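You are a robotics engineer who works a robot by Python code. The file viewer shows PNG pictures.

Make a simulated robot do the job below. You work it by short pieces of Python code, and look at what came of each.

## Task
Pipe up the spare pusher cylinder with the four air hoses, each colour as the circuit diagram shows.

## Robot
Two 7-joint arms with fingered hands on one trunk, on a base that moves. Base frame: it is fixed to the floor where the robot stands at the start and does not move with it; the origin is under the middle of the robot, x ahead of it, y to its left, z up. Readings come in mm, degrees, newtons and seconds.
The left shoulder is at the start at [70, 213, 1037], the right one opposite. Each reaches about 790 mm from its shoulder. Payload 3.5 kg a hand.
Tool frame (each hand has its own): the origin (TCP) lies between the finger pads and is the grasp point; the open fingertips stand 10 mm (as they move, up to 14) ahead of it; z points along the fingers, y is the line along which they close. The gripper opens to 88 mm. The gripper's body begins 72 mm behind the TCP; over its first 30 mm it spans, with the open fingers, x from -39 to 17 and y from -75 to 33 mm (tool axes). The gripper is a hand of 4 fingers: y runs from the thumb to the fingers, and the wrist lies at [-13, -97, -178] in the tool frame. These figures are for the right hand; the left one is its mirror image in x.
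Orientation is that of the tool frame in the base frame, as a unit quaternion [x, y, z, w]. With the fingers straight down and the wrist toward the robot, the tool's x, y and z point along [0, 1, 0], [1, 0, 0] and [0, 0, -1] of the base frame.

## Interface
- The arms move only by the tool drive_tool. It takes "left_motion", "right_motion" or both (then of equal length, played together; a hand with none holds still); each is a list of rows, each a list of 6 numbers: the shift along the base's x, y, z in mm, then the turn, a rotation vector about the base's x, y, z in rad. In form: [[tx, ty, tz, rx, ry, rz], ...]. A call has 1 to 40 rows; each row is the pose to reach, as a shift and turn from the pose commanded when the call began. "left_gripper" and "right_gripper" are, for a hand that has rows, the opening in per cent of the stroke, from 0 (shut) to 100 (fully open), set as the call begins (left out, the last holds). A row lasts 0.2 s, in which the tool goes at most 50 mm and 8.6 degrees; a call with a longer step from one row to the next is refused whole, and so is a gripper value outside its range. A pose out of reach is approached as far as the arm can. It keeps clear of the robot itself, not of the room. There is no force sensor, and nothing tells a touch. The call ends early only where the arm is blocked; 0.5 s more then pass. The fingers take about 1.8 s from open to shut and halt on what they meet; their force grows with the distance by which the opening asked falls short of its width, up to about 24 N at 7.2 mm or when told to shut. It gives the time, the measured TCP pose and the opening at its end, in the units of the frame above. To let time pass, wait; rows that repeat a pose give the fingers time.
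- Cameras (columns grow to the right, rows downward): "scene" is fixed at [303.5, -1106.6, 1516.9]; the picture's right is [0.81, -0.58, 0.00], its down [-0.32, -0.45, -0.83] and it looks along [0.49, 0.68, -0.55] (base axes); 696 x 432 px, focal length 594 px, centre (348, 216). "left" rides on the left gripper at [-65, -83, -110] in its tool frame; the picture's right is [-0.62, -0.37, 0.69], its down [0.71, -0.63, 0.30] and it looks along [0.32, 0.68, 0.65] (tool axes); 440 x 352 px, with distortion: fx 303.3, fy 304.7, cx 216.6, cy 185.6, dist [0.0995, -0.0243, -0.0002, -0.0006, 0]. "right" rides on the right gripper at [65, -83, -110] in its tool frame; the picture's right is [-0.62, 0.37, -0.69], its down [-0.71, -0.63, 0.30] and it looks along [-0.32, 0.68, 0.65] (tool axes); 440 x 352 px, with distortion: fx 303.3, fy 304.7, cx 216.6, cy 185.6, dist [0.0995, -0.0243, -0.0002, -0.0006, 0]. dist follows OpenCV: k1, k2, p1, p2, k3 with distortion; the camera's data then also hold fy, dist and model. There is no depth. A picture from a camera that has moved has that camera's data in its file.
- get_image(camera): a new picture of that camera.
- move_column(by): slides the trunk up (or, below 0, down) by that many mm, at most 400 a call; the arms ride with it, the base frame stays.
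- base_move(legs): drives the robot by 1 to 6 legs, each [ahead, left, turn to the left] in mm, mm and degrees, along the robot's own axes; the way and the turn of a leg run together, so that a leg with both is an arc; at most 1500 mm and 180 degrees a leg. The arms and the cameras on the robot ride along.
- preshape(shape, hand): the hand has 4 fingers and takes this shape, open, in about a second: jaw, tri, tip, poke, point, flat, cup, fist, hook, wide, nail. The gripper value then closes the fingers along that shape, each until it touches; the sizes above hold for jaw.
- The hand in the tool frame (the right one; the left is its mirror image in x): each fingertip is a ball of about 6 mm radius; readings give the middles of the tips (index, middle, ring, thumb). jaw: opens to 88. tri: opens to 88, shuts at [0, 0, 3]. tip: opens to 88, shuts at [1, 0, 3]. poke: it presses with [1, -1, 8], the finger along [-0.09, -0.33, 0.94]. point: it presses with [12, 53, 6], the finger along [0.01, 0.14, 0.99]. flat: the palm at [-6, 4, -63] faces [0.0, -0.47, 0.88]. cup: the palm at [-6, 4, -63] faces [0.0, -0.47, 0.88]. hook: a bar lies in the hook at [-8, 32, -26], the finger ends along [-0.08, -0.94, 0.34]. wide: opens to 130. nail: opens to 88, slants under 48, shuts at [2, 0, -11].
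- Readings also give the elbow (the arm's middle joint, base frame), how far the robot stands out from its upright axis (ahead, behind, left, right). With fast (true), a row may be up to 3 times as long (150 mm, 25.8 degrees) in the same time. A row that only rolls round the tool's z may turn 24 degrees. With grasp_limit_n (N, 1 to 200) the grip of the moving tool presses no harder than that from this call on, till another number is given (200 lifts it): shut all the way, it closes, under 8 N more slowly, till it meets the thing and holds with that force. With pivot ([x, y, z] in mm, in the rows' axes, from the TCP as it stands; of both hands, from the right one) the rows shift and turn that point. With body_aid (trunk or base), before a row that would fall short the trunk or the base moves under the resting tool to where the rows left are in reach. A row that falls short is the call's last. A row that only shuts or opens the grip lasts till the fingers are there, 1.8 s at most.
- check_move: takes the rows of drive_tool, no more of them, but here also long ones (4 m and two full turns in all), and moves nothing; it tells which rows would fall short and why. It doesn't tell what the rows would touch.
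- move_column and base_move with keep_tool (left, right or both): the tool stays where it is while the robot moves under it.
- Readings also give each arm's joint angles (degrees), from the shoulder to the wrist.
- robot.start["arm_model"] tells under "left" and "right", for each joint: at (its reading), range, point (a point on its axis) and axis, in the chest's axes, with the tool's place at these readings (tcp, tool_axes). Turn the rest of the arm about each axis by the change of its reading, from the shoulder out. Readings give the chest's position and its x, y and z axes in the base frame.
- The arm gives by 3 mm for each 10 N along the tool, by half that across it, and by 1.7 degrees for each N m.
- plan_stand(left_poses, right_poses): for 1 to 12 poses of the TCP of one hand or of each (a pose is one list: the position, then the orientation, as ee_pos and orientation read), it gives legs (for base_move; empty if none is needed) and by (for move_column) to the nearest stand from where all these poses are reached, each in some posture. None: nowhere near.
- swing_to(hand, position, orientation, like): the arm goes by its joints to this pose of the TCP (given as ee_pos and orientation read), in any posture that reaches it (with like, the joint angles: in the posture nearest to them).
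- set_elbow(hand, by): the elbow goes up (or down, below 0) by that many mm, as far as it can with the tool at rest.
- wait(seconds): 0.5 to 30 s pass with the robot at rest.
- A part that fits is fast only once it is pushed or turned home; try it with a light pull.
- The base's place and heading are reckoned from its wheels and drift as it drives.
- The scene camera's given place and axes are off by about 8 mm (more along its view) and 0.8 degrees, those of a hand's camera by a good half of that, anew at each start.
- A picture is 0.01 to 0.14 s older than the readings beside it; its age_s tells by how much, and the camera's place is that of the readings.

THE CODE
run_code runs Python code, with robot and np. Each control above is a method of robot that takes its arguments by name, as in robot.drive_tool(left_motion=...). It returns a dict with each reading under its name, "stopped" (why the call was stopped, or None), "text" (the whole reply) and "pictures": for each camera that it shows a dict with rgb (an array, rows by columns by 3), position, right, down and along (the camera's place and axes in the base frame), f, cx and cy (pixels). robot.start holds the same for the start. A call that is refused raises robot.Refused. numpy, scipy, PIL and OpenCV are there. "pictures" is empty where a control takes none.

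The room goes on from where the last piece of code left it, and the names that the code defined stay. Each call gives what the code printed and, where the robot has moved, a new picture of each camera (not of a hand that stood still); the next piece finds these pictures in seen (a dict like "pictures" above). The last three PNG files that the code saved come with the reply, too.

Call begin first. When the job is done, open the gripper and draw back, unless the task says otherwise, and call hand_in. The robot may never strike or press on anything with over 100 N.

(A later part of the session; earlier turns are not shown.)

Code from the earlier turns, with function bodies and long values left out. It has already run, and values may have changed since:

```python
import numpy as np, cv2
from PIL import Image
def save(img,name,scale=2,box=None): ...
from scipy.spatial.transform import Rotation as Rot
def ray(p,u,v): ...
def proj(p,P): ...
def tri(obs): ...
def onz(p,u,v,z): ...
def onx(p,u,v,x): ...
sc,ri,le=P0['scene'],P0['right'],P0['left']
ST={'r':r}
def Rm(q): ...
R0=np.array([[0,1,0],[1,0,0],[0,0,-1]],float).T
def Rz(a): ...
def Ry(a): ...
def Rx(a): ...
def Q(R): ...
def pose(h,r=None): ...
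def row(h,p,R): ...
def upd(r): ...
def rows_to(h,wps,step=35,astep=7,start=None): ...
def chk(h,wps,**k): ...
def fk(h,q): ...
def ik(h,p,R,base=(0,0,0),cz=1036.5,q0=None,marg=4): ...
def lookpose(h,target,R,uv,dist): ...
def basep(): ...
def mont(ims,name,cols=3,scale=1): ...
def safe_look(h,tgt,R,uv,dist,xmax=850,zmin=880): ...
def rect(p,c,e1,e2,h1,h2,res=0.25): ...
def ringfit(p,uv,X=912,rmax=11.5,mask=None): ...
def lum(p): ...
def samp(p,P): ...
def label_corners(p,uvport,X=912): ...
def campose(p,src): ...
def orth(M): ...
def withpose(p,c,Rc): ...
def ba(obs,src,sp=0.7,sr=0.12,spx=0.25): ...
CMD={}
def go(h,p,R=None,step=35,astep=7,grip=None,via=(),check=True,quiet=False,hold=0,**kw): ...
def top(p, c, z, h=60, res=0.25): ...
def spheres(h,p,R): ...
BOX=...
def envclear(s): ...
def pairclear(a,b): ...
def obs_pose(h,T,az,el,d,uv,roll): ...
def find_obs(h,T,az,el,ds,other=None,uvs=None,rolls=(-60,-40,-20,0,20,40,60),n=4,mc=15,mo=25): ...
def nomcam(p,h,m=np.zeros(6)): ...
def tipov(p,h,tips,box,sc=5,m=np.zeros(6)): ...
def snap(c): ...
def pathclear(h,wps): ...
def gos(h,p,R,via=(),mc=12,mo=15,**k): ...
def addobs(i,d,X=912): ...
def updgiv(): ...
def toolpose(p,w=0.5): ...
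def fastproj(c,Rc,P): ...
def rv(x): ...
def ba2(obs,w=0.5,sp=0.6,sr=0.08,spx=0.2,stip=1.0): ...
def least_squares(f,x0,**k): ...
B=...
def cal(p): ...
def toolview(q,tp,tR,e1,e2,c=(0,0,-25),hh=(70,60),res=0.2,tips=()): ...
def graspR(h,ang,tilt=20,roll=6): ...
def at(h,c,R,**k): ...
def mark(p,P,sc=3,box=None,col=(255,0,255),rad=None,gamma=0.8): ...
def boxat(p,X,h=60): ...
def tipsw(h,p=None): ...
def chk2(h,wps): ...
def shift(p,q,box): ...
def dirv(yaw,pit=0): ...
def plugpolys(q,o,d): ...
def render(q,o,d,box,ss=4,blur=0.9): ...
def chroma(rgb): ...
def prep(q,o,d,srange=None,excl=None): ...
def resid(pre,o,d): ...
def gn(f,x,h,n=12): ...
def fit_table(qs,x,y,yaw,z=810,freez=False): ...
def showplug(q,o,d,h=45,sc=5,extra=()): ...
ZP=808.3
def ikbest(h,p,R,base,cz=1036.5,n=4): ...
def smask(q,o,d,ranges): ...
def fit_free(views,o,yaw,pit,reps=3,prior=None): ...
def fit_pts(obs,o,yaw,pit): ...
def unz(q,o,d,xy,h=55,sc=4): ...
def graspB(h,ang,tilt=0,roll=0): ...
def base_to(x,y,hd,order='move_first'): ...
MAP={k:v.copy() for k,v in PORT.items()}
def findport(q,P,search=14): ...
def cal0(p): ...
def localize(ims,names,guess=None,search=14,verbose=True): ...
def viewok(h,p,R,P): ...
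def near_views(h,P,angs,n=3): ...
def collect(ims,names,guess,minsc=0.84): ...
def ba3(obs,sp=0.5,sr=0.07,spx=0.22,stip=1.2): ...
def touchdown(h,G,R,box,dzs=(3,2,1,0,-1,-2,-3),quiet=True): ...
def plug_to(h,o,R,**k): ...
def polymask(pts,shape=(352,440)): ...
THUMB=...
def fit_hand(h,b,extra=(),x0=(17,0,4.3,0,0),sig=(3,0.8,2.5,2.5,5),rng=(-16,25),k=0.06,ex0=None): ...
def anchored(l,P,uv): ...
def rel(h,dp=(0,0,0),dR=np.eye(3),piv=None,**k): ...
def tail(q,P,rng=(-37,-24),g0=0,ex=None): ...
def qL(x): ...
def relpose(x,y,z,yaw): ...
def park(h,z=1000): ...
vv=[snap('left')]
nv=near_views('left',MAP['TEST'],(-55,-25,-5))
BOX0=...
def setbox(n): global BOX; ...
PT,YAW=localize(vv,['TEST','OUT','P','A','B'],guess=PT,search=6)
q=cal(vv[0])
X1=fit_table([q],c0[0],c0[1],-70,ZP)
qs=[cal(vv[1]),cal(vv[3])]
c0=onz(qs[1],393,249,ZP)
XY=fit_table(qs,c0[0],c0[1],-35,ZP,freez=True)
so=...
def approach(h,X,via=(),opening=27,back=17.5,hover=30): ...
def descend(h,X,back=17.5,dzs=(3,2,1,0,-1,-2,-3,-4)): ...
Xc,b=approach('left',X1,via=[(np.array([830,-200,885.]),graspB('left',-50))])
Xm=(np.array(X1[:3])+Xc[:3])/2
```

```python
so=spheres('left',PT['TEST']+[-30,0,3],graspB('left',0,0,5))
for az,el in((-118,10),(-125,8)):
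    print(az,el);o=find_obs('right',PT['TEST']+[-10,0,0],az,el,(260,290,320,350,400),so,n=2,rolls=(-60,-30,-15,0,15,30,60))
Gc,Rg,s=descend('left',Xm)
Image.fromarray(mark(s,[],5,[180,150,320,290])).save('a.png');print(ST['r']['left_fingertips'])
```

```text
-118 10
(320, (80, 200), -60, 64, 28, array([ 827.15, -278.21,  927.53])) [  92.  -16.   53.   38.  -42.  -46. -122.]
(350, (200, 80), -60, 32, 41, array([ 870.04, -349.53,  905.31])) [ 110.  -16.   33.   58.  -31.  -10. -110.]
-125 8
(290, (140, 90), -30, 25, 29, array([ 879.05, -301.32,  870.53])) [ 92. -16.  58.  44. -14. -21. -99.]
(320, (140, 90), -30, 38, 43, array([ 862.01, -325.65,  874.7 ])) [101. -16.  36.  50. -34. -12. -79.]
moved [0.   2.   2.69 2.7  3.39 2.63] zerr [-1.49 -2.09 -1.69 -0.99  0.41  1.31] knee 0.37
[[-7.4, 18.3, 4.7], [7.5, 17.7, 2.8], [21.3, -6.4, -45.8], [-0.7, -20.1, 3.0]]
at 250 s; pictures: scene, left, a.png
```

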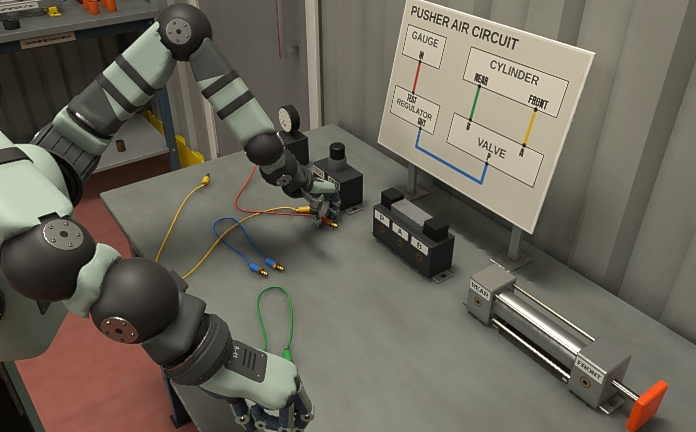

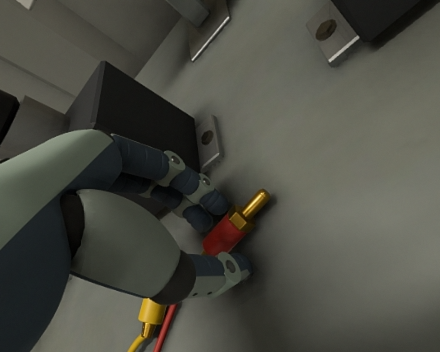

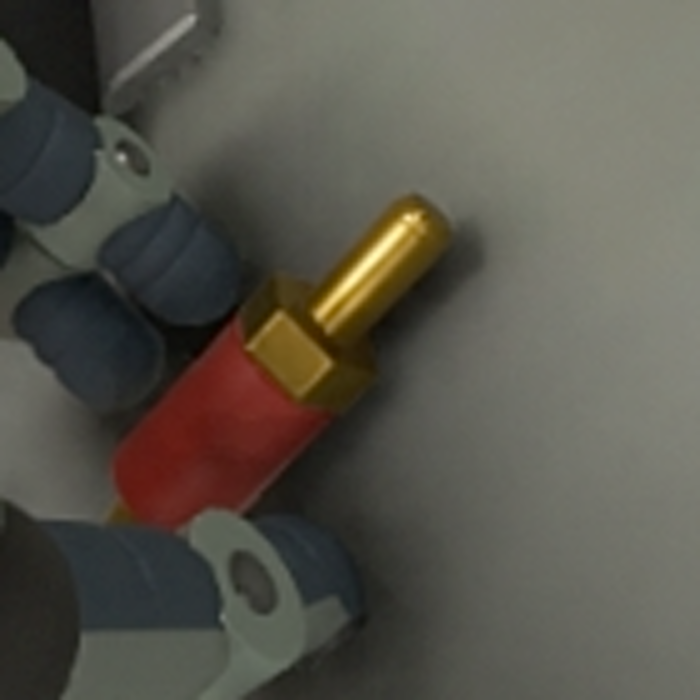

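```python
ob=obs_pose('right',PT['TEST']+[-10,0,0],-122,9,325,(140,90),-30)
stage=ob[0]+[-60,-130,30]
gos('right',stage,ob[1],via=[(np.array([640,-620,960.]),Rz(20)@R0)],step=45,astep=8)
THUMB['left']=polymask([(258,275),(252,256),(243,250),(222,249),(205,254),(190,252),(160,200),(0,200),(0,352),(258,352)])
def OT(h): return np.array([16.5 if h=='right' else -16.5,-0.5,3.4])
def close_lift(h,Gc,Rg,up=18):
    at(h,Gc,Rg,grip=0,grasp_limit_n=5,hold=2,check=False,quiet=True);g0=snap(h)
    at(h,Gc+[0,0,up],Rg,step=8,check=False,quiet=True);print('opening',ST['r'][h+'_opening']);return g0
def pre_pose(h,n,gap=8):
    Ri=graspB(h,YAW,2,5);return PT[n]-dirv(YAW)*(16+gap)-Ri@OT(h),Ri
pp=pre_pose('left','TEST')
via=[(np.array([850,-215,860.]),graspB('left',-55,0,5)),(pp[0]+[-25,0,8],pp[1])]
print(chk2('left',[(Gc+[0,0,20],Rg)]+via+[pp,(pp[0]+[30,0,0],pp[1])]))
g0=close_lift('left',Gc,Rg)
go('left',*pp,via=via,step=22,astep=7,hold=1)
gos('right',*ob,hold=3)
b=snap('left');l=snap('right')
f=findport(cal0(l),PT['TEST'],8);print(f,proj(cal0(l),PT['TEST']))
ql,off=anchored(l,PT['TEST'],f[0]);print(off)
Xb,(o,d)=fit_hand('left',b,x0=(16.5,-0.5,3.4,0,0),sig=(3,0.5,1,2.5,4),k=0.1);print(Xb,o+16*d-PT['TEST'])
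bxl=boxat(ql,o-8*d,35);print(bxl)
mont([showplug(cal0(b),o,d,56,5),showplug(ql,o,d,35,8,[PT['TEST']]),mark(ql,[],8,bxl,gamma=0.55)],'a.png',3)
```

```text
right at [ 810.8 -462.9  909.3] err [ 0.82 -1.47  0.58] ang [ 0.23  0.12 -0.01] open 23.7
(14, 'every row is in reach')
opening 8.1
left at [ 877.8 -131.5  842.1] err [ 0.56 -0.19 -0.07] ang [0.26 0.25 0.  ] open 6.0
right at [ 868.2 -334.7  877.4] err [-1.78 -3.27 -1.32] ang [0.25 0.22 0.01] open 23.7
(array([143.05,  96.6 ]), {(-1, 1): array([179.58, 103.28]), (-1, -1): array([160.82, 107.05])}, 0.8597460389137268, np.float64(5.126815871068293)) [[142.74  97.31]]
[ 0.46 -0.39 -0.48]
[-17.78  -0.27   5.5   -0.38   0.77] [-5.95 -0.67 -2.59]
[94, 35, 164, 105]
at 263 s; pictures: scene, right, left, a.png
```

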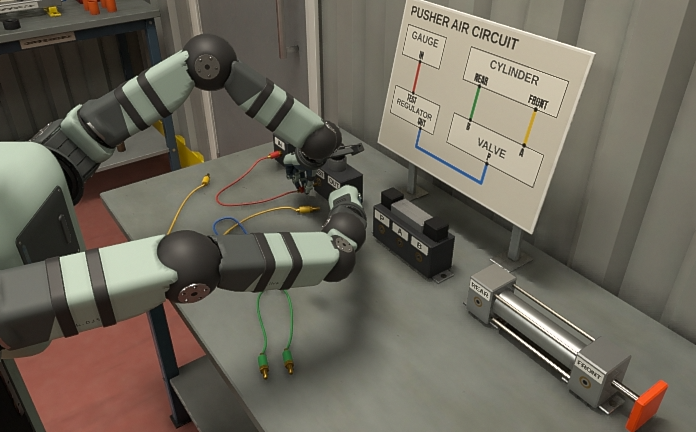

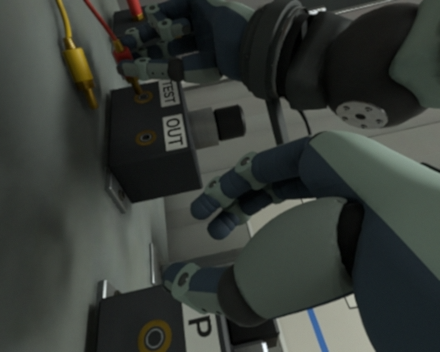

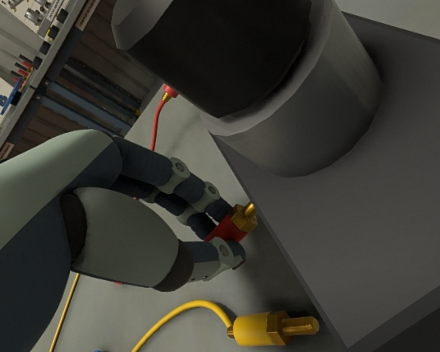

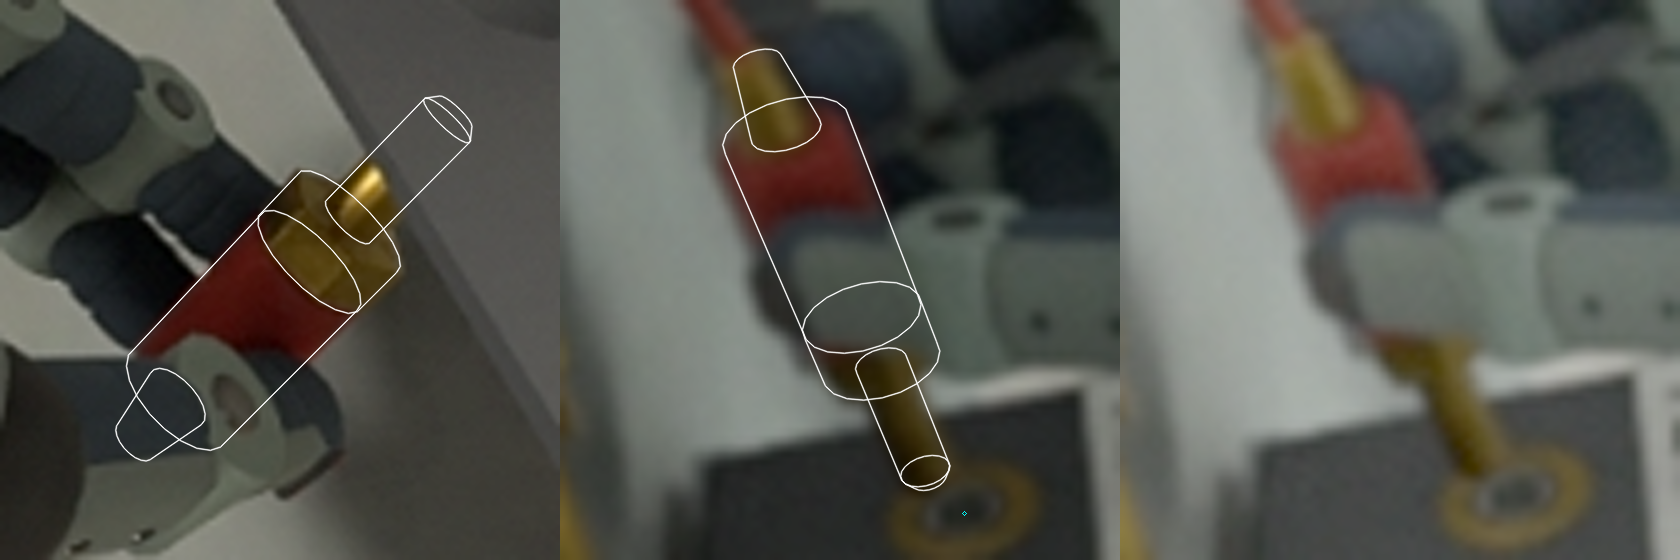

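```python
def measure(h,n,x0,anchor=None,rng=(-16,5),orng=[(-3,12),(-37,-25)]):
    o_='right' if h=='left' else 'left'
    b=snap(h);l=snap(o_)
    q=withpose(l,anchor['position'],np.array([anchor['right'],anchor['down'],anchor['along']]).T)
    X,(o,d)=fit_hand(h,b,extra=[(q,orng)],x0=x0,sig=(3,0.6,2.5,2.5,5),k=0.08,rng=rng)
    e=Rz(-YAW)@(o+16*d-PT[n]);print('in hand',X,'tip-port',e,'yaw',round(np.degrees(np.arctan2(d[1],d[0]))-YAW,1),'pitch',round(np.degrees(np.arcsin(d[2])),1),'open',ST['r'][h+'_opening'])
    return X,o,d,e,[showplug(cal0(b),o,d,45,4.6),showplug(q,o,d,35,6,[PT[n]])]
def correct(h,o,d,e,gap,frac=0.8):
    a=dirv(YAW);ax=np.cross(d,a);ang=np.arcsin(np.linalg.norm(ax))*frac;dR=Rot.from_rotvec(ax/np.linalg.norm(ax)*min(ang,np.radians(7))).as_matrix()
    return rel(h,Rz(YAW)@[-gap-e[0],-e[1],-e[2]],dR,piv=o+16*d,step=4,astep=4,hold=1)
X,o,d,e,im1=measure('left','TEST',(17.8,-0.3,5.8,0,-2),ql)
im2=[];L=[]
if np.abs(e-[-6,-0.7,-2.9]).max()<2:
    correct('left',o,d,e,3);L.append(snap('right'))
    for dx in (4,4):
        rel('left',dirv(YAW)*dx,step=2,hold=1);L.append(snap('right'));print(ST['r']['left_fingertips'],ST['r']['left_opening'])
mont(im1+[mark(x,[],6,[100,45,170,115],gamma=0.55) for x in L]+[mark(snap('left'),[],4,[185,180,290,285])],'a.png',3)
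```

```text
in hand [-17.51   0.14   6.08  -1.08  -0.36] tip-port [-6.22 -0.36 -2.85] yaw -1.3 pitch 2.1 open 7.0
left at [ 881.2 -132.5  845.4] err [ 0.62 -1.   -0.57] ang [-0.2  -0.09  0.07] open 7.6
left at [ 884.9 -132.5  844.9] err [ 0.32 -1.04 -1.07] ang [-0.2  -0.09 -0.05] open 7.6
[[-7.2, 11.4, 4.1], [7.6, 10.8, 3.9], [21.1, -3.5, -53.8], [-0.5, -11.3, 2.5]] 7.6
left at [ 889.5 -131.1  844.3] err [ 0.92  0.31 -1.67] ang [-0.09 -0.09  0.07] open 7.6
[[-7.2, 11.4, 4.1], [7.6, 10.8, 3.9], [21.1, -3.5, -53.8], [-0.5, -11.3, 2.5]] 7.6
at 265 s; pictures: scene, left, a.png
```

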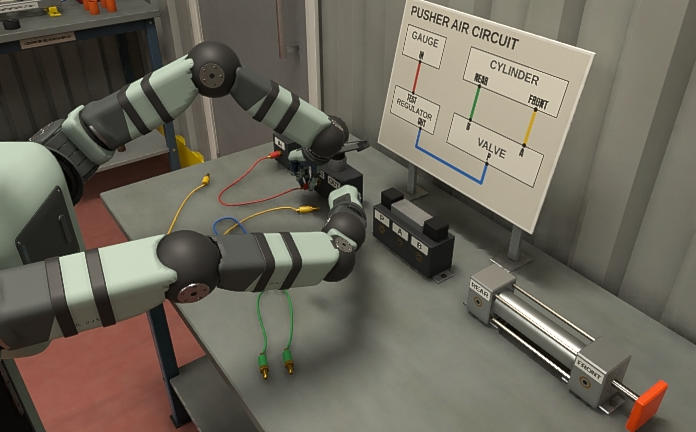

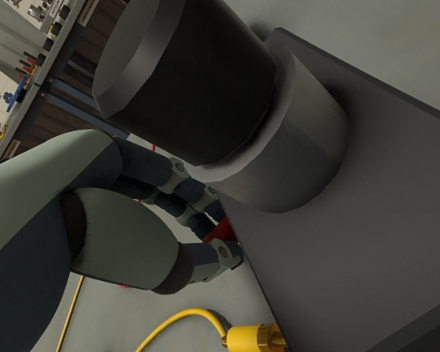

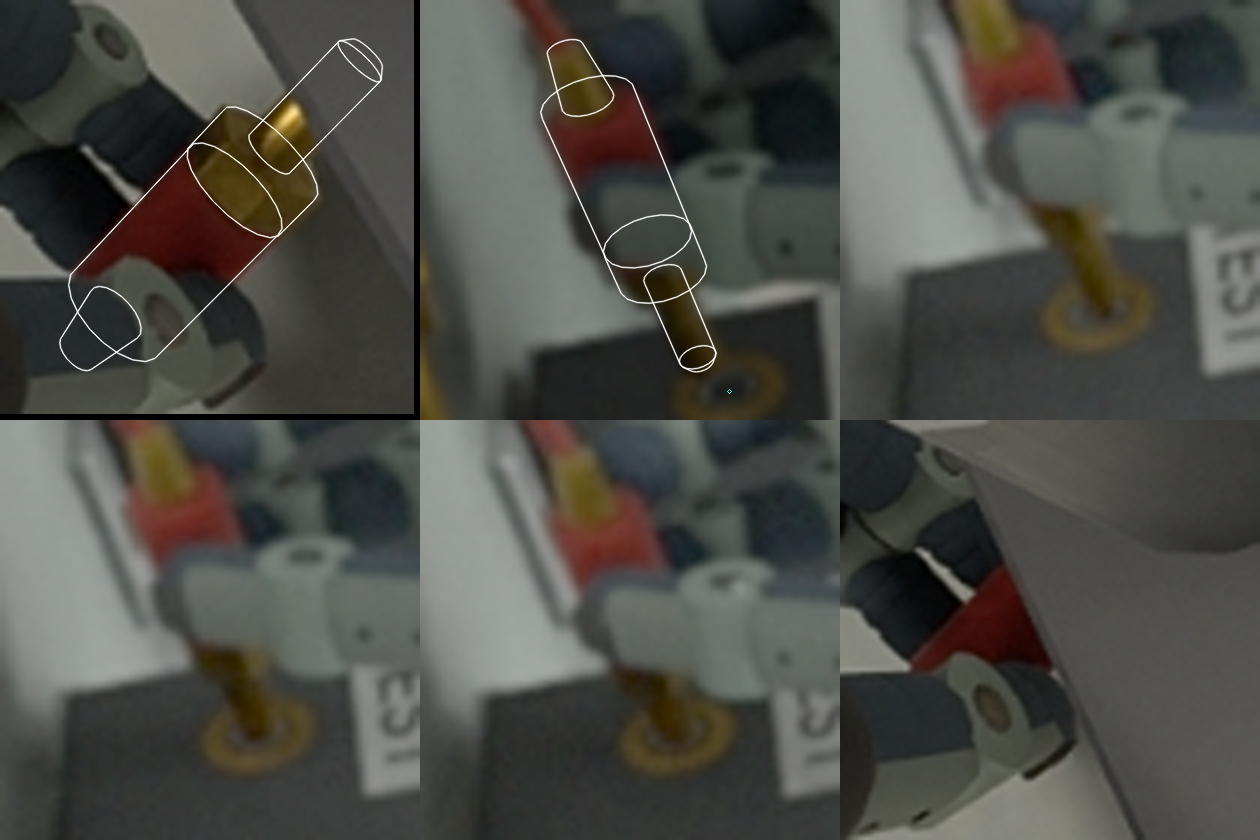

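```python
def push_home(h,n,anchor,g0=-11,steps=(5,3,2.5,2,1.5,1.5,1.5),F=20):
    o_='right' if h=='left' else 'left';a=dirv(YAW);ims=[];g=g0
    rel(h,[0,0,0],grip=0,grasp_limit_n=F,hold=0,quiet=True)
    for dx in steps:
        rel(h,a*dx,step=2.5,hold=1,quiet=True);l=snap(o_);q=withpose(l,anchor['position'],np.array([anchor['right'],anchor['down'],anchor['along']]).T)
        t=tail(q,PT[n],g0=min(0,g+dx*0.7));g=t[0];lag=(CMD[h][0]-pose(h)[0])@a
        print('step',dx,'gap',t,'lag',round(lag,1),ST['r'][h+'_opening'],ST['r'][h+'_fingertips'][:2]);ims.append(showplug(q,PT[n],a,30,6))
        if (g>-1.0 and lag>1.5) or lag>7.5 or ST['r'][h+'_opening']<3: break
    return ims
ims=push_home('left','TEST',ql)
mont(ims,'a.png',4)
```

```text
step 5 gap [-7.46 -0.57] lag 0.7 4.9 [[-9.2, 10.5, 3.6], [8.0, 11.1, 3.4]]
step 3 gap [-5.77 -0.8 ] lag 1.6 5.0 [[-6.4, 10.1, 3.8], [8.0, 11.1, 3.4]]
step 2.5 gap [-4.3  -0.77] lag 3.8 5.0 [[-6.4, 10.1, 3.8], [8.0, 11.1, 3.4]]
step 2 gap [-3.48 -0.82] lag 3.4 5.0 [[-6.4, 10.1, 3.8], [8.0, 11.1, 3.4]]
step 1.5 gap [-1.05 -0.55] lag 2.2 5.3 [[-6.4, 10.1, 3.8], [8.0, 11.1, 3.4]]
step 1.5 gap [ 0.06 -0.81] lag 4.0 5.4 [[-5.9, 9.1, 2.8], [4.0, 9.1, 2.9]]
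at 270 s; pictures: scene, left, a.png
```

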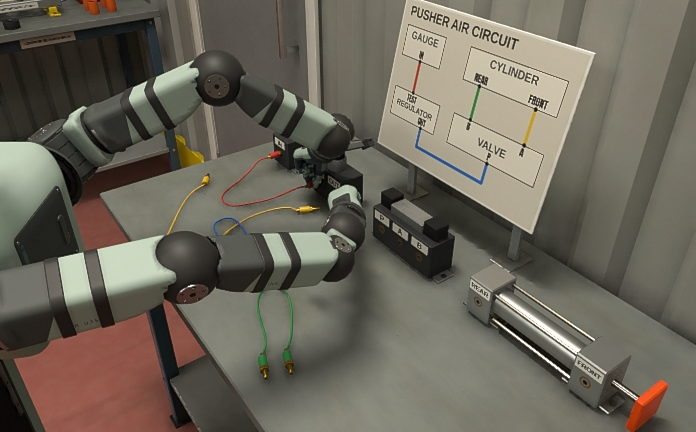

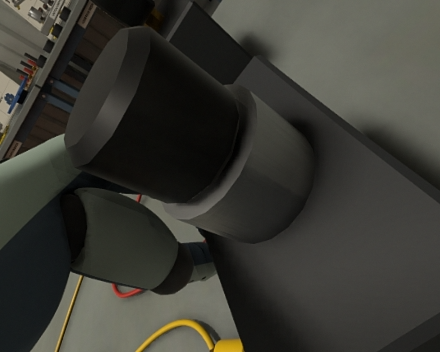

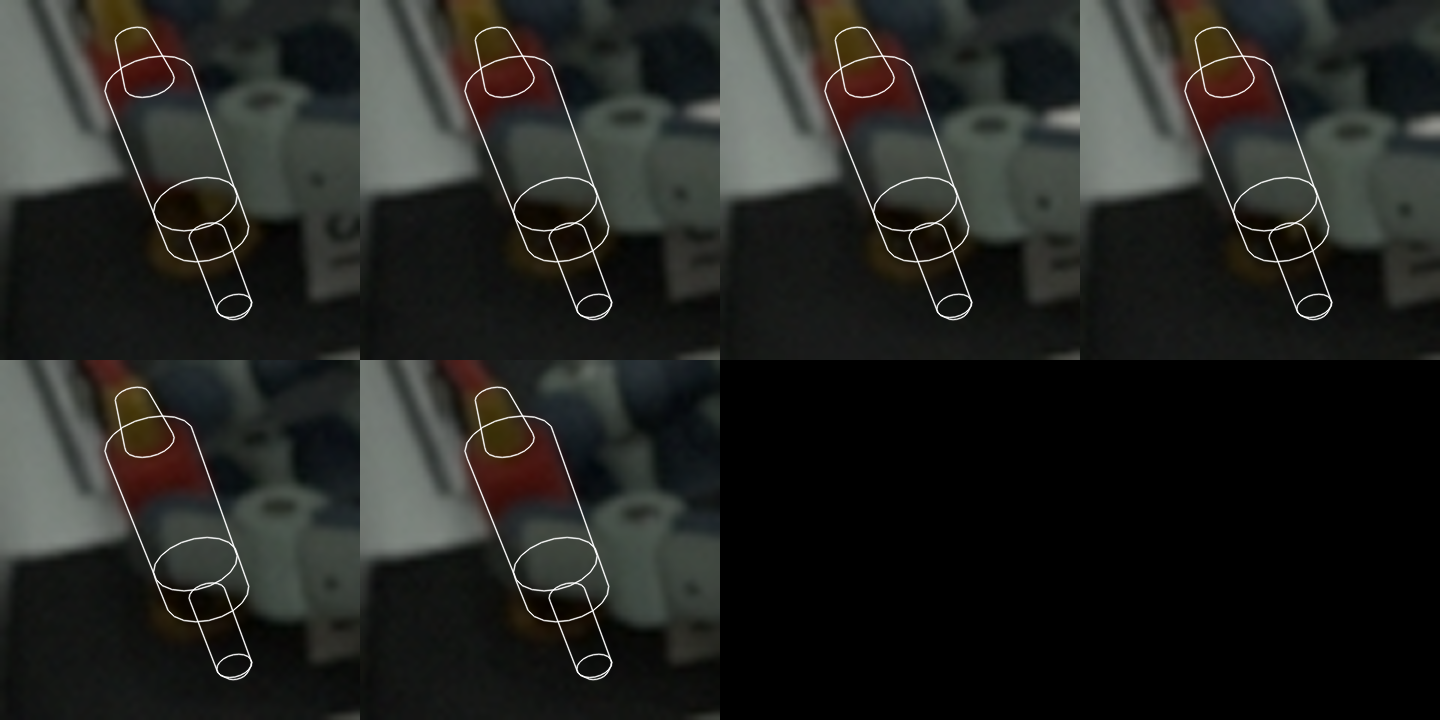

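```python
def pull_release(h,n,anchor,lag=4,away=(-45,0,30)):
    o_='right' if h=='left' else 'left';a=dirv(YAW);A=lambda l:withpose(l,anchor['position'],np.array([anchor['right'],anchor['down'],anchor['along']]).T)
    rel(h,-a*lag,step=2,hold=1,grip=0,grasp_limit_n=7,quiet=True);q0=A(snap(o_));print('relaxed',tail(q0,PT[n]),'lag',round((CMD[h][0]-pose(h)[0])@a,1))
    rel(h,-a*3.5,step=1.2,hold=2,quiet=True);q1=A(snap(o_));print('pulled',tail(q1,PT[n]),'lag',round((CMD[h][0]-pose(h)[0])@a,1),ST['r'][h+'_fingertips'],ST['r'][h+'_opening'])
    rel(h,a*1.5,grip=28,hold=4,quiet=True)
    rel(h,-a*6+[0,0,22],step=8,quiet=True);rel(h,away,step=20,hold=1,quiet=True);q2=A(snap(o_));print('free',tail(q2,PT[n]))
    return [showplug(q,PT[n],a,30,7) for q in (q0,q1,q2)]
mont(pull_release('left','TEST',ql,3.5),'a.png',3)
```

```text
relaxed [ 0.58 -0.68] lag 1.0
pulled [-0.1 -0.2] lag -1.7 [[-6.1, 9.6, 3.6], [8.3, 9.4, 3.2], [21.4, -3.9, -55.1], [-1.1, -12.5, 2.8]] 7.0
free [-0.61  0.16]
at 276 s; pictures: scene, left, a.png
```

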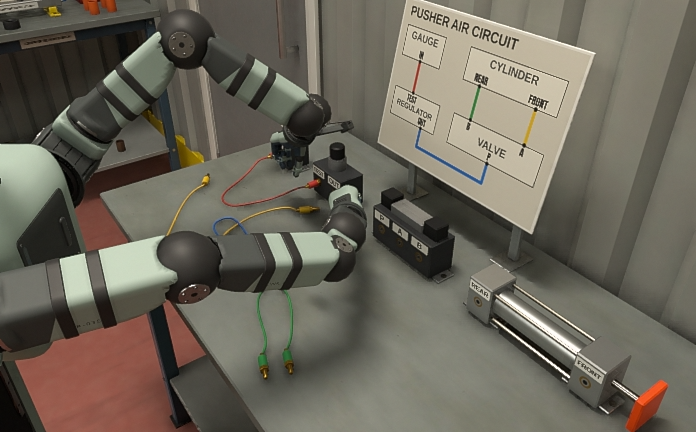

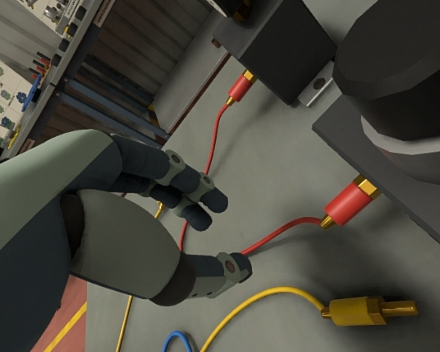

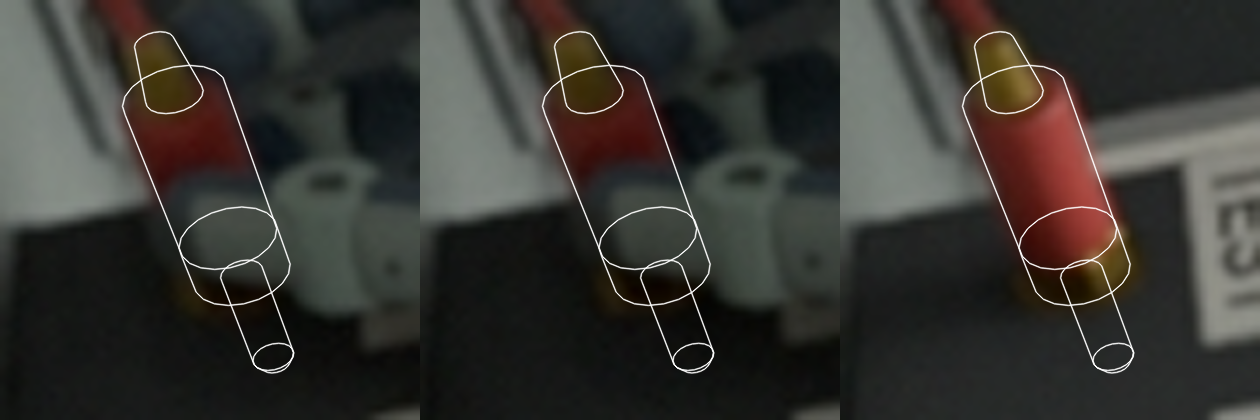

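```python
gos('right',stage,ob[1]);park('right')
gos('left',np.array([800,-170,930.]),graspB('left',-50),mc=5)
s=snap('scene');save(s['rgb'],'a.png',5,(145,130,380,330))
for base in ((250,-380,-38),(250,-420,-38),(250,-380,-45),(250,-450,-35)):
    out=[]
    for P,R in (([855,-166,812],graspB('left',-26,0,5)),([903,-411,843],graspB('left',0,2,5)),([903,-356,843],graspB('left',0,2,5))):
        q_,e,pts=ikbest('left',P,R,base,n=2);out.append((round(e,1),q_.round()))
    print(base,*out)
```

```text
right at [ 808.  -463.1  909.4] err [-1.98 -1.67  0.68] ang [ 0.12  0.27 -0.  ] open 23.7
right at [ 473.  -750.3 1001. ] err [-2.77 -1.25  1.1 ] ang [ 0.05 -0.1   0.11] open 23.7
left at [ 801.1 -169.5  929.5] err [ 1.1  0.5 -0.5] ang [0.15 0.06 0.05] open 23.1
(250, -380, -38) (np.float64(0.0), array([137.,  15., -27., 115.,  33.,  -6.,  65.])) (np.float64(0.0), array([108.,  -7., -15.,  52.,  65., -71.,  67.])) (np.float64(0.0), array([116.,   2.,  -7.,  66.,  65., -56.,  69.]))
(250, -420, -38) (np.float64(0.0), array([140.,  21., -31., 115.,  33.,  -2.,  59.])) (np.float64(0.0), array([114.,  -0.,  -7.,  62.,  66., -59.,  67.])) (np.float64(0.0), array([121.,   6.,  -9.,  75.,  59., -51.,  73.]))
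(250, -380, -45) (np.float64(0.0), array([145.,  26., -32., 118.,  39.,  -1.,  61.])) (np.float64(0.0), array([115.,   5.,  -8.,  64.,  68., -59.,  69.])) (np.float64(0.0), array([122.,  11.,  -7.,  76.,  64., -49.,  73.]))
(250, -450, -35) (np.float64(0.0), array([139.,  21., -32., 112.,  30.,  -2.,  57.])) (np.float64(0.0), array([115.,  -0.,  -6.,  64.,  65., -56.,  67.])) (np.float64(0.0), array([121.,   5.,  -9.,  76.,  57., -49.,  72.]))
at 284 s; pictures: scene, right, left, a.png
```

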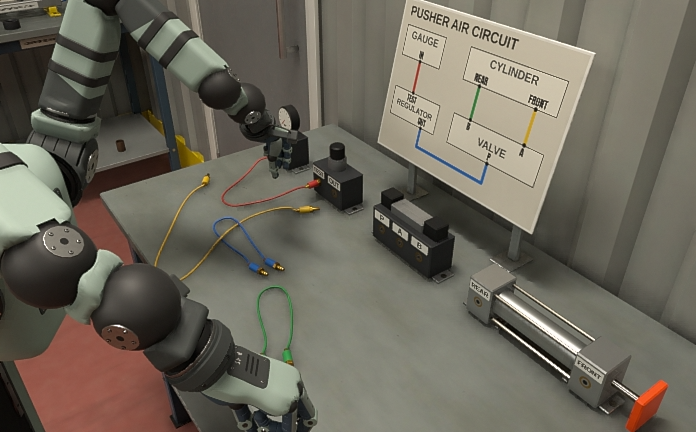

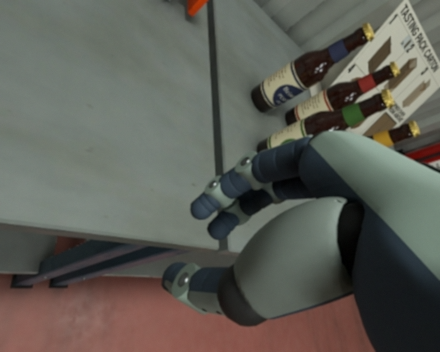

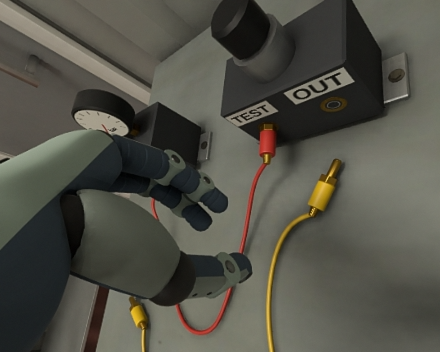

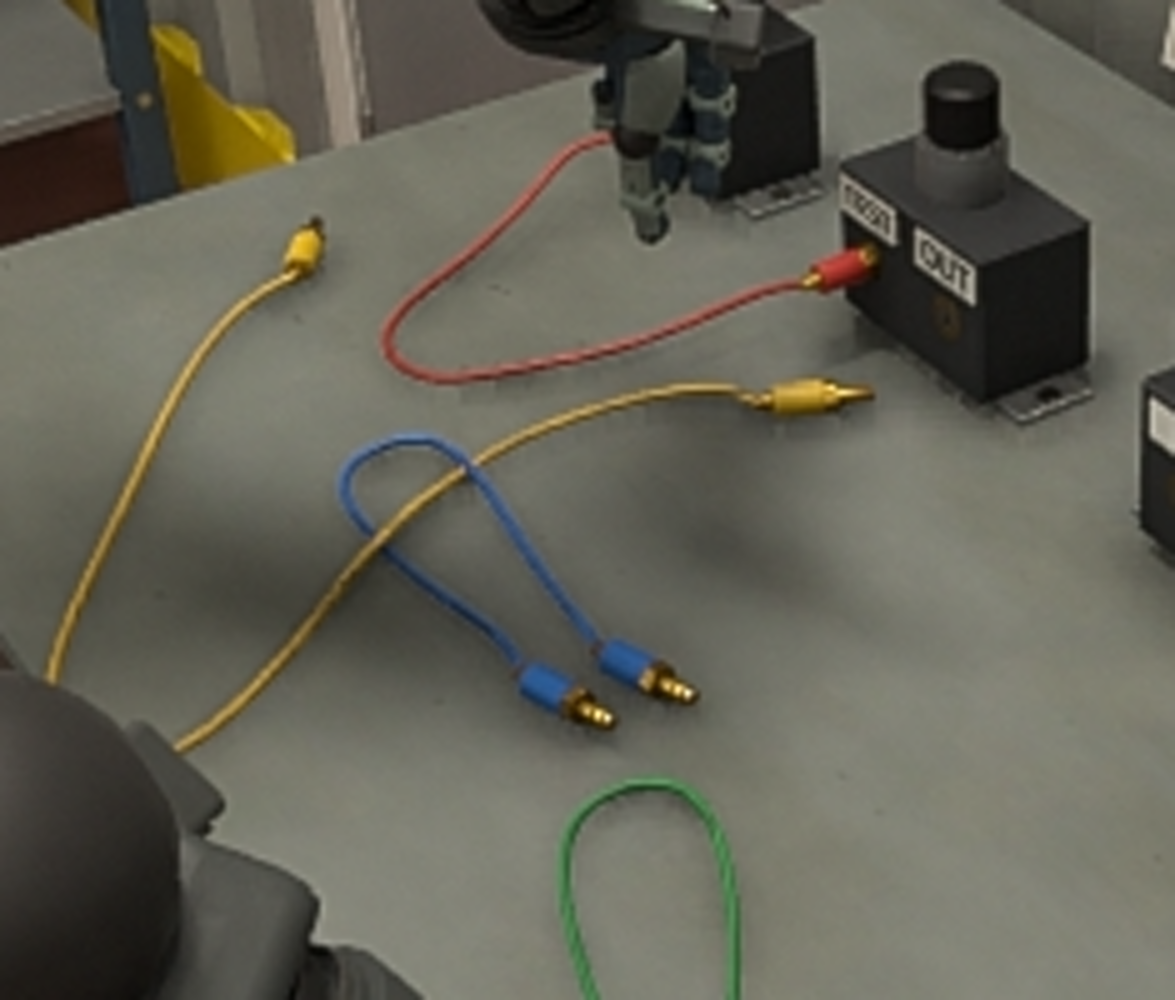

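```python
PTold=dict(PT)
gos('left',np.array([790,-150,950.]),graspB('left',-60))
r=base_to(250,-440,-35)
vv=[snap('left')]
nv=near_views('left',PTold['A'],(-55,-25,-5))
for p,R in nv:
    try: gos('left',p,R,hold=3);vv.append(snap('left'))
    except RuntimeError: pass
def relocalize(vv,names,guess):
    global PT,YAW
    P1,_=localize(vv,names,guess=guess,search=18,verbose=False)
    PT,YAW=localize(vv,names,guess=P1,search=6);setbox(names[0])
relocalize(vv,['A','P','B','OUT'],PTold)
mont([v['rgb'] for v in vv],'a.png',2,1.3)
```

```text
left at [ 790.4 -151.8  948.7] err [ 0.4 -1.8 -1.3] ang [ 0.16  0.04 -0.  ] open 23.1
right cmd-vs-read [0.36 0.13 0.  ] [0.1  0.05 0.27]
left cmd-vs-read [-0.1   0.26 -0.6 ] [ 0.1  -0.06  0.21]
base [252.1, -441.5, -35.5] [521.0, 265.0, 423.0, 357.0]
-55 0 [ 830.28 -351.16  879.96] 0.62 [155.  30.  10. 123.  63.  -1.  40.]
-25 24 [ 800.28 -381.16  879.96] 0.62 [150.  21.  18. 134.  68.  -0.  98.]
-5 24 [ 800.28 -411.16  879.96] 0.49 [141.  13.  25. 119.  74. -20. 110.]
left at [ 828.4 -348.7  880.1] err [-1.88  2.46  0.14] ang [-0.1   0.05 -0.18] open 23.1
left at [ 799.2 -378.5  880.2] err [-1.08  2.66  0.24] ang [-0.13 -0.09 -0.05] open 23.1
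left at [ 798.1 -408.1  880. ] err [-2.18  3.06  0.04] ang [ 0.12 -0.15 -0.01] open 23.1
152 A [337.95  98.37] 4 0.97 4.4
152 P [281.46 128.46] 4 0.96 4.0
152 B [414.65  57.29] 2 0.97 4.7
153 A [356.02  77.71] 4 0.98 5.5
153 P [272.62 116.22] 4 0.98 5.2
154 A [394.46 137.32] 2 0.98 4.0
154 P [314.42 119.73] 4 0.98 4.6
154 OUT [178.51  87.54] 4 0.86 5.1
155 A [410.63 152.05] 2 0.98 5.0
155 P [342.18 114.13] 4 0.96 5.1
155 OUT [232.35  50.22] 2 0.77 5.2
shift [ 7.15  7.53 -0.64] yaw 0.5 cost 11.5 n 47
[[-0.    0.51 -0.07]
 [ 0.13 -0.33 -0.07]
 [-0.04 -0.17  0.12]
 [-0.08  0.01  0.06]]
{'A': array([ 919.29, -413.51,  839.57]), 'B': array([ 919.62, -468.84,  839.78]), 'OUT': array([ 917.49, -193.18,  839.66]), 'P': array([ 918.89, -358.15,  839.51])}
at 293 s; pictures: scene, right, left, a.png
```

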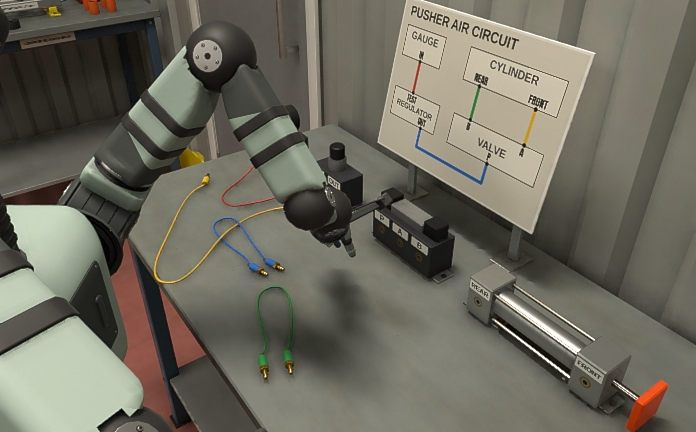

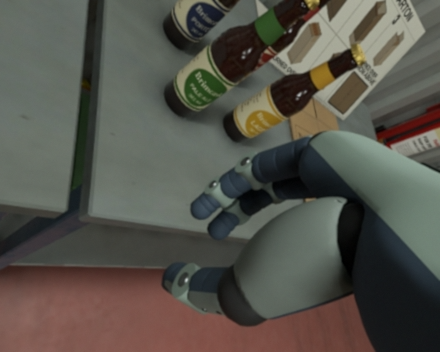

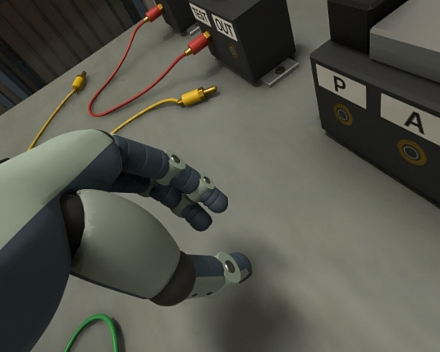

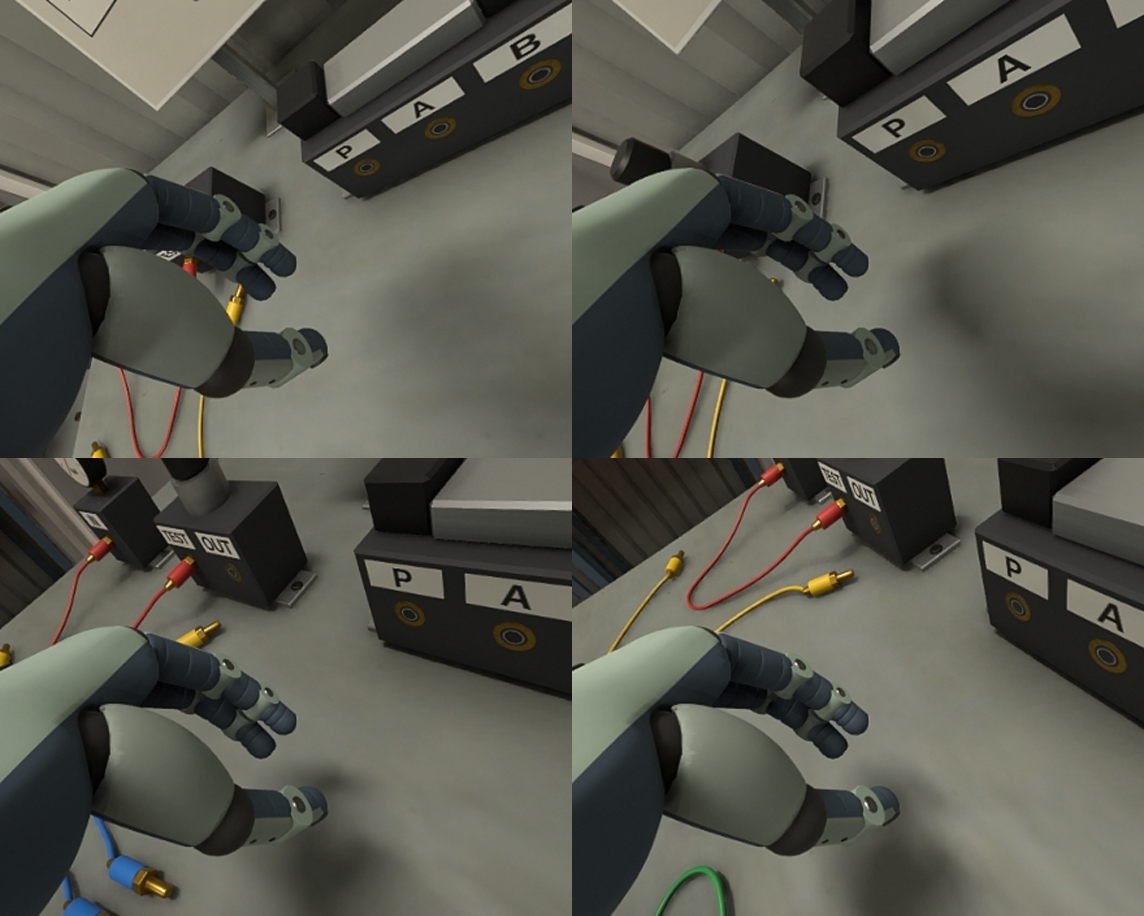

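```python
ELOG={'left':[],'right':[]}
_go=go
def go(h,p,R=None,**k):
    r=_go(h,p,R,**k)
    if h in CMD: ELOG[h].append(np.r_[pose(h)[0]-CMD[h][0],Rot.from_matrix(pose(h)[1]@CMD[h][1].T).as_rotvec(degrees=True)])
    return r
def recenter(h,n=4,e=None):
    if e is None: e=np.mean(ELOG[h][-n:],0)
    CMD[h]=(CMD[h][0]+e[:3],rv(e[3:])@CMD[h][1]);ELOG[h]=[];print('recenter',h,e)
recenter('left',e=np.array([-1.7,2.7,0.1,0,-0.05,-0.05]))
q=cal(vv[-1]);c0=onz(q,204,93,ZP);XY=fit_table([q],c0[0],c0[1],-26,ZP);print(XY)
d=dirv(XY[2]);nrm=dirv(XY[2]+90);Rk=graspB('left',XY[2],0,0)
K=np.r_[XY[:2],812.5]-d*17-nrm*(49.5-18)
at('left',K+[0,0,55],Rk,via=[(np.array([815,-300,890.]),graspB('left',-20))],grip=100,hold=3)
b=snap('left');print(ST['r']['left_fingertips'],np.array(tipsw('left',b)))
Xc=fit_table([cal0(b)],*XY[:3],ZP);print(Xc)
Image.fromarray(showplug(cal0(b),np.r_[XY[:2],ZP],dirv(XY[2]),110,3)).save('a.png')
```

```text
recenter left [-1.7   2.7   0.1   0.   -0.05 -0.05]
[ 870.97 -176.95  -26.23  808.3 ]
left at [ 844.4 -196.3  868.2] err [ 2.6   1.39 -2.3 ] ang [ 0.2  -0.16 -0.01] open 81.9
[[-6.8, 46.2, 4.7], [6.8, 49.9, 4.5], [21.4, -6.5, -47.8], [0.0, -50.4, 0.8]] [[ 870.14 -158.68  863.25]
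 [ 859.57 -149.36  863.44]
 [ 821.44 -193.64  915.54]
 [ 821.38 -242.36  866.83]]
[ 871.32 -175.6   -26.17  808.3 ]
at 296 s; pictures: scene, left, a.png
```

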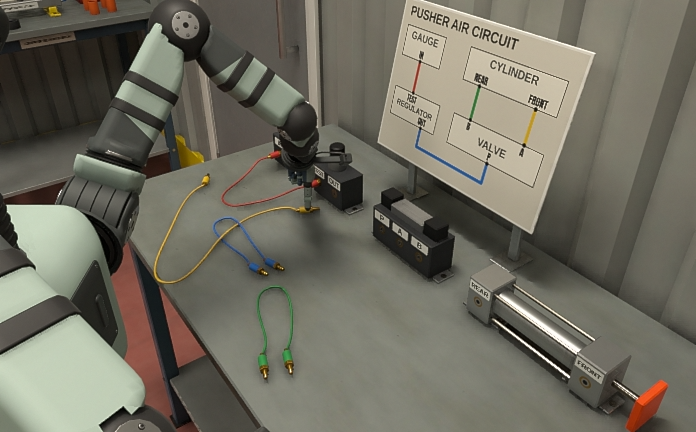

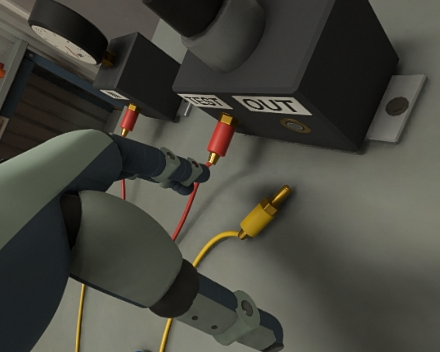

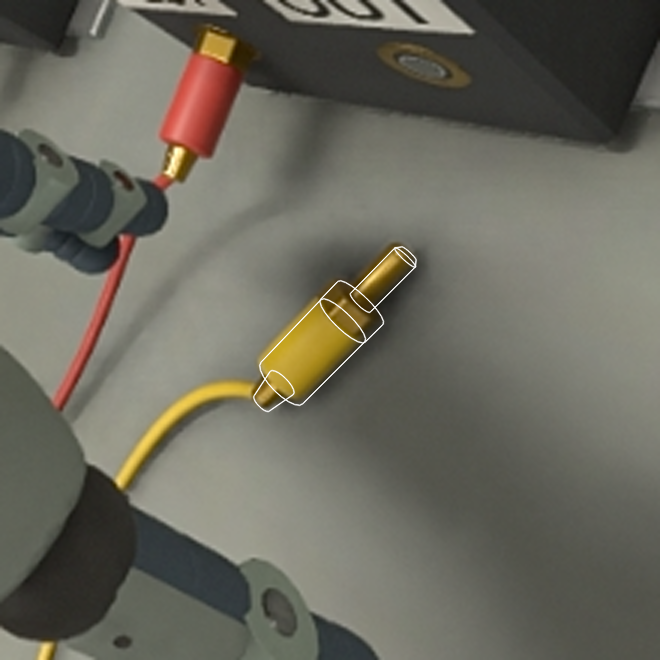

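```python
at('left',K+[0,0,2.5]+nrm*0.5,Rk,step=10,hold=1);x0=snap('left')
K2=K+[0,0,2.5]+dirv(-100)*75
at('left',K2,Rk,step=6,hold=3);x1=snap('left')
at('left',K2+nrm*6+[0,0,45],Rk,step=10,hold=2);x2=snap('left');upd(robot.wait(seconds=2));x3=snap('left')
mont([x['rgb'] for x in (x0,x1,x2,x3)],'a.png',2,1.3)
```

```text
left at [ 840.7 -197.8  816.3] err [-1.32 -0.56 -1.7 ] ang [ 0.22 -0.05 -0.01] open 81.9
left at [ 829.8 -273.7  817.4] err [ 1.03 -2.15 -0.6 ] ang [ 0.2  -0.16 -0.01] open 82.9
left at [ 831.7 -268.9  863.2] err [ 0.27 -2.73  0.2 ] ang [ 0.22 -0.05 -0.01] open 82.9
at 305 s; pictures: scene, left, a.png
```

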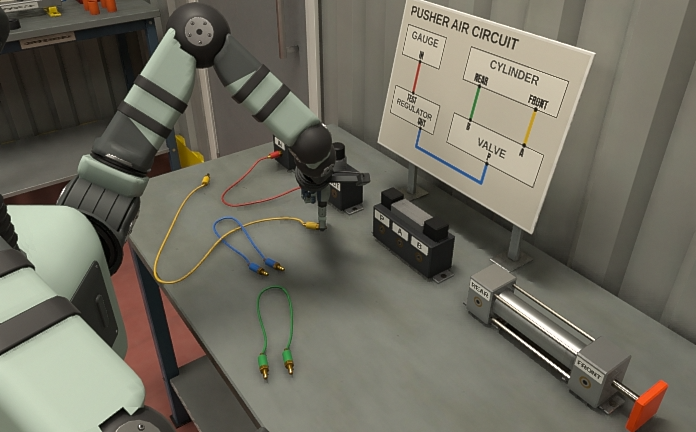

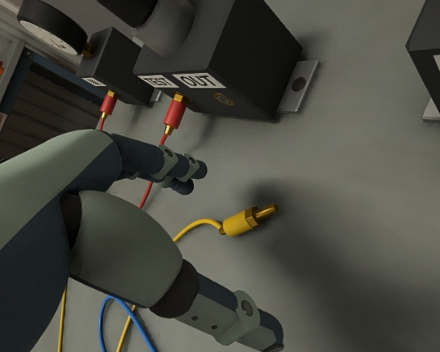

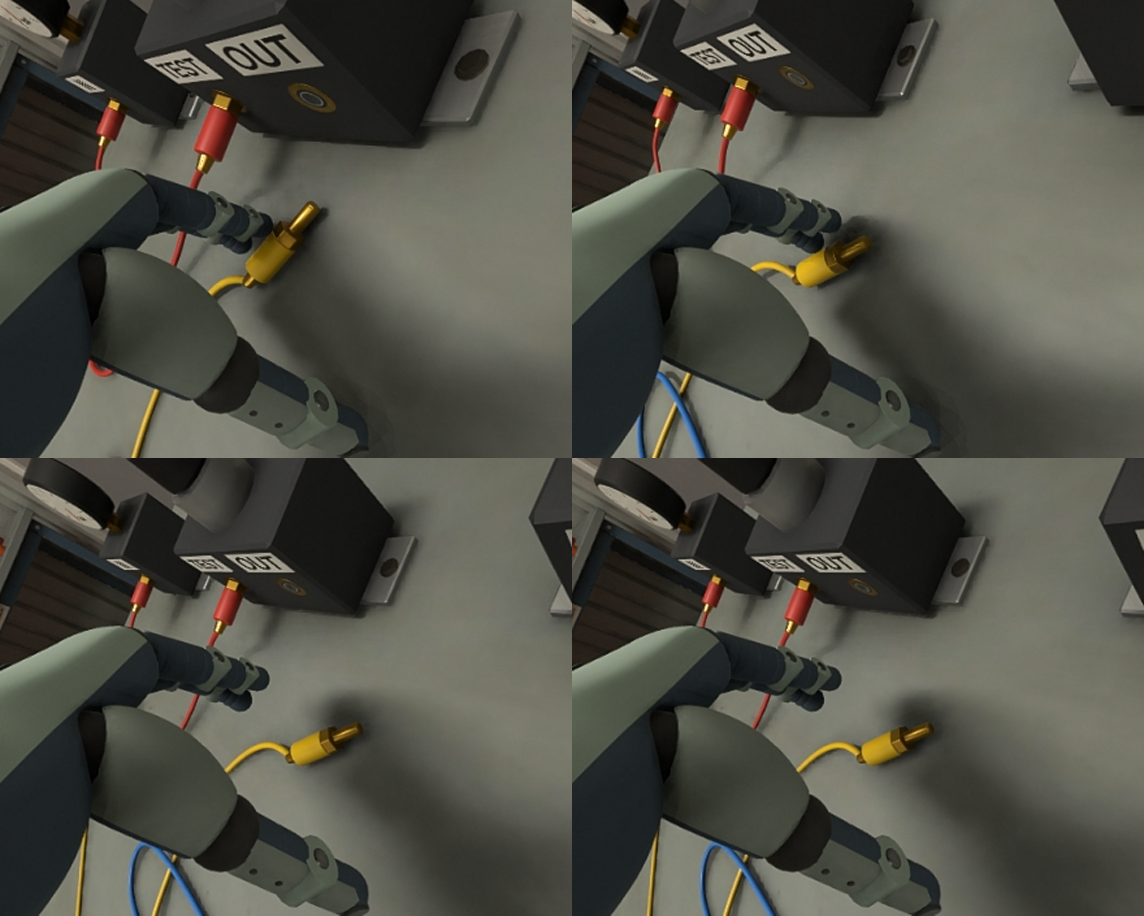

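```python
s=snap('scene')
# scene-camera offset to this stand, from the ports
def scn(u,v,z=808.3):
    p=onz(sc,u,v,z-3.3);return p+np.array([-8,-3,3.3])
print('b2',scn(277,268),scn(265,260),'b1',scn(261,273),scn(250,265))
for base,cz in (((250,-300,-35),1037),((250,-300,-35),1137),((250,-300,-35),1200),((250,-230,-40),1037),((250,-230,-40),1117),((200,-260,-42),1037)):
    out=[]
    for P,R in (([700,-290,812],graspB('left',-62,0,5)),([790,-240,870],graspB('left',-30,0,5)),([903,-193,843],graspB('left',0,2,5))):
        q_,e,pts=ikbest('left',P,R,base,cz,n=2);out.append((round(e,1),q_.round()))
    pr_,Rr_=obs_pose('right',PT['OUT']+[-10,0,0],-122,9,325,(140,90),-30);q_,e,pts=ikbest('right',pr_,Rr_,base,cz,n=2)
    print(base,cz,*out,'obs',round(e,1))
save(s['rgb'],'a.png',5,(145,150,380,330))
```

```text
b2 [ 704.75 -308.91  808.3 ] [ 698.29 -273.68  808.3 ] b1 [ 672.62 -304.33  808.3 ] [ 667.22 -270.55  808.3 ]
(250, -300, -35) 1037 (np.float64(20.6), array([131.,  11.,  38., 136.,  76.,  -1.,  80.])) (np.float64(0.0), array([145.,   7.,  11., 120.,  59., -22.,  74.])) (np.float64(0.0), array([122.,   6., -10.,  78.,  55., -48.,  73.])) obs 0.0
(250, -300, -35) 1137 (np.float64(0.0), array([118., -12.,  17., 134.,  53.,  15.,  96.])) (np.float64(0.0), array([128.,   8.,  12., 116.,  58., -11.,  84.])) (np.float64(0.0), array([109.,  10.,  -4.,  72.,  54., -40.,  80.])) obs 8.6
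(250, -300, -35) 1200 (np.float64(0.0), array([104., -10.,  16., 124.,  58.,  20.,  97.])) (np.float64(0.0), array([115.,   9.,  13., 110.,  58.,  -5.,  86.])) (np.float64(0.0), array([ 98.,  10.,  -4.,  64.,  50., -40.,  83.])) obs 24.3
(250, -230, -40) 1037 (np.float64(0.0), array([140.,  -6.,  28., 135.,  56.,  -6.,  87.])) (np.float64(0.0), array([142.,   5.,  14., 114.,  63., -29.,  77.])) (np.float64(0.0), array([120.,   6.,  -8.,  73.,  62., -52.,  72.])) obs 10.4
(250, -230, -40) 1117 (np.float64(0.0), array([124., -12.,  21., 129.,  53.,   3.,  94.])) (np.float64(0.0), array([129.,   6.,  15., 112.,  61., -20.,  85.])) (np.float64(0.0), array([110.,   8.,  -5.,  70.,  57., -47.,  80.])) obs 21.0
(200, -260, -42) 1037 (np.float64(0.0), array([139.,   5.,  18., 135.,  56.,   2.,  77.])) (np.float64(0.0), array([142.,  -2.,  -8., 111.,  41., -29.,  74.])) (np.float64(0.0), array([113.,  12., -15.,  59.,  61., -56.,  63.])) obs 63.3
at 305 s; pictures: a.png
```

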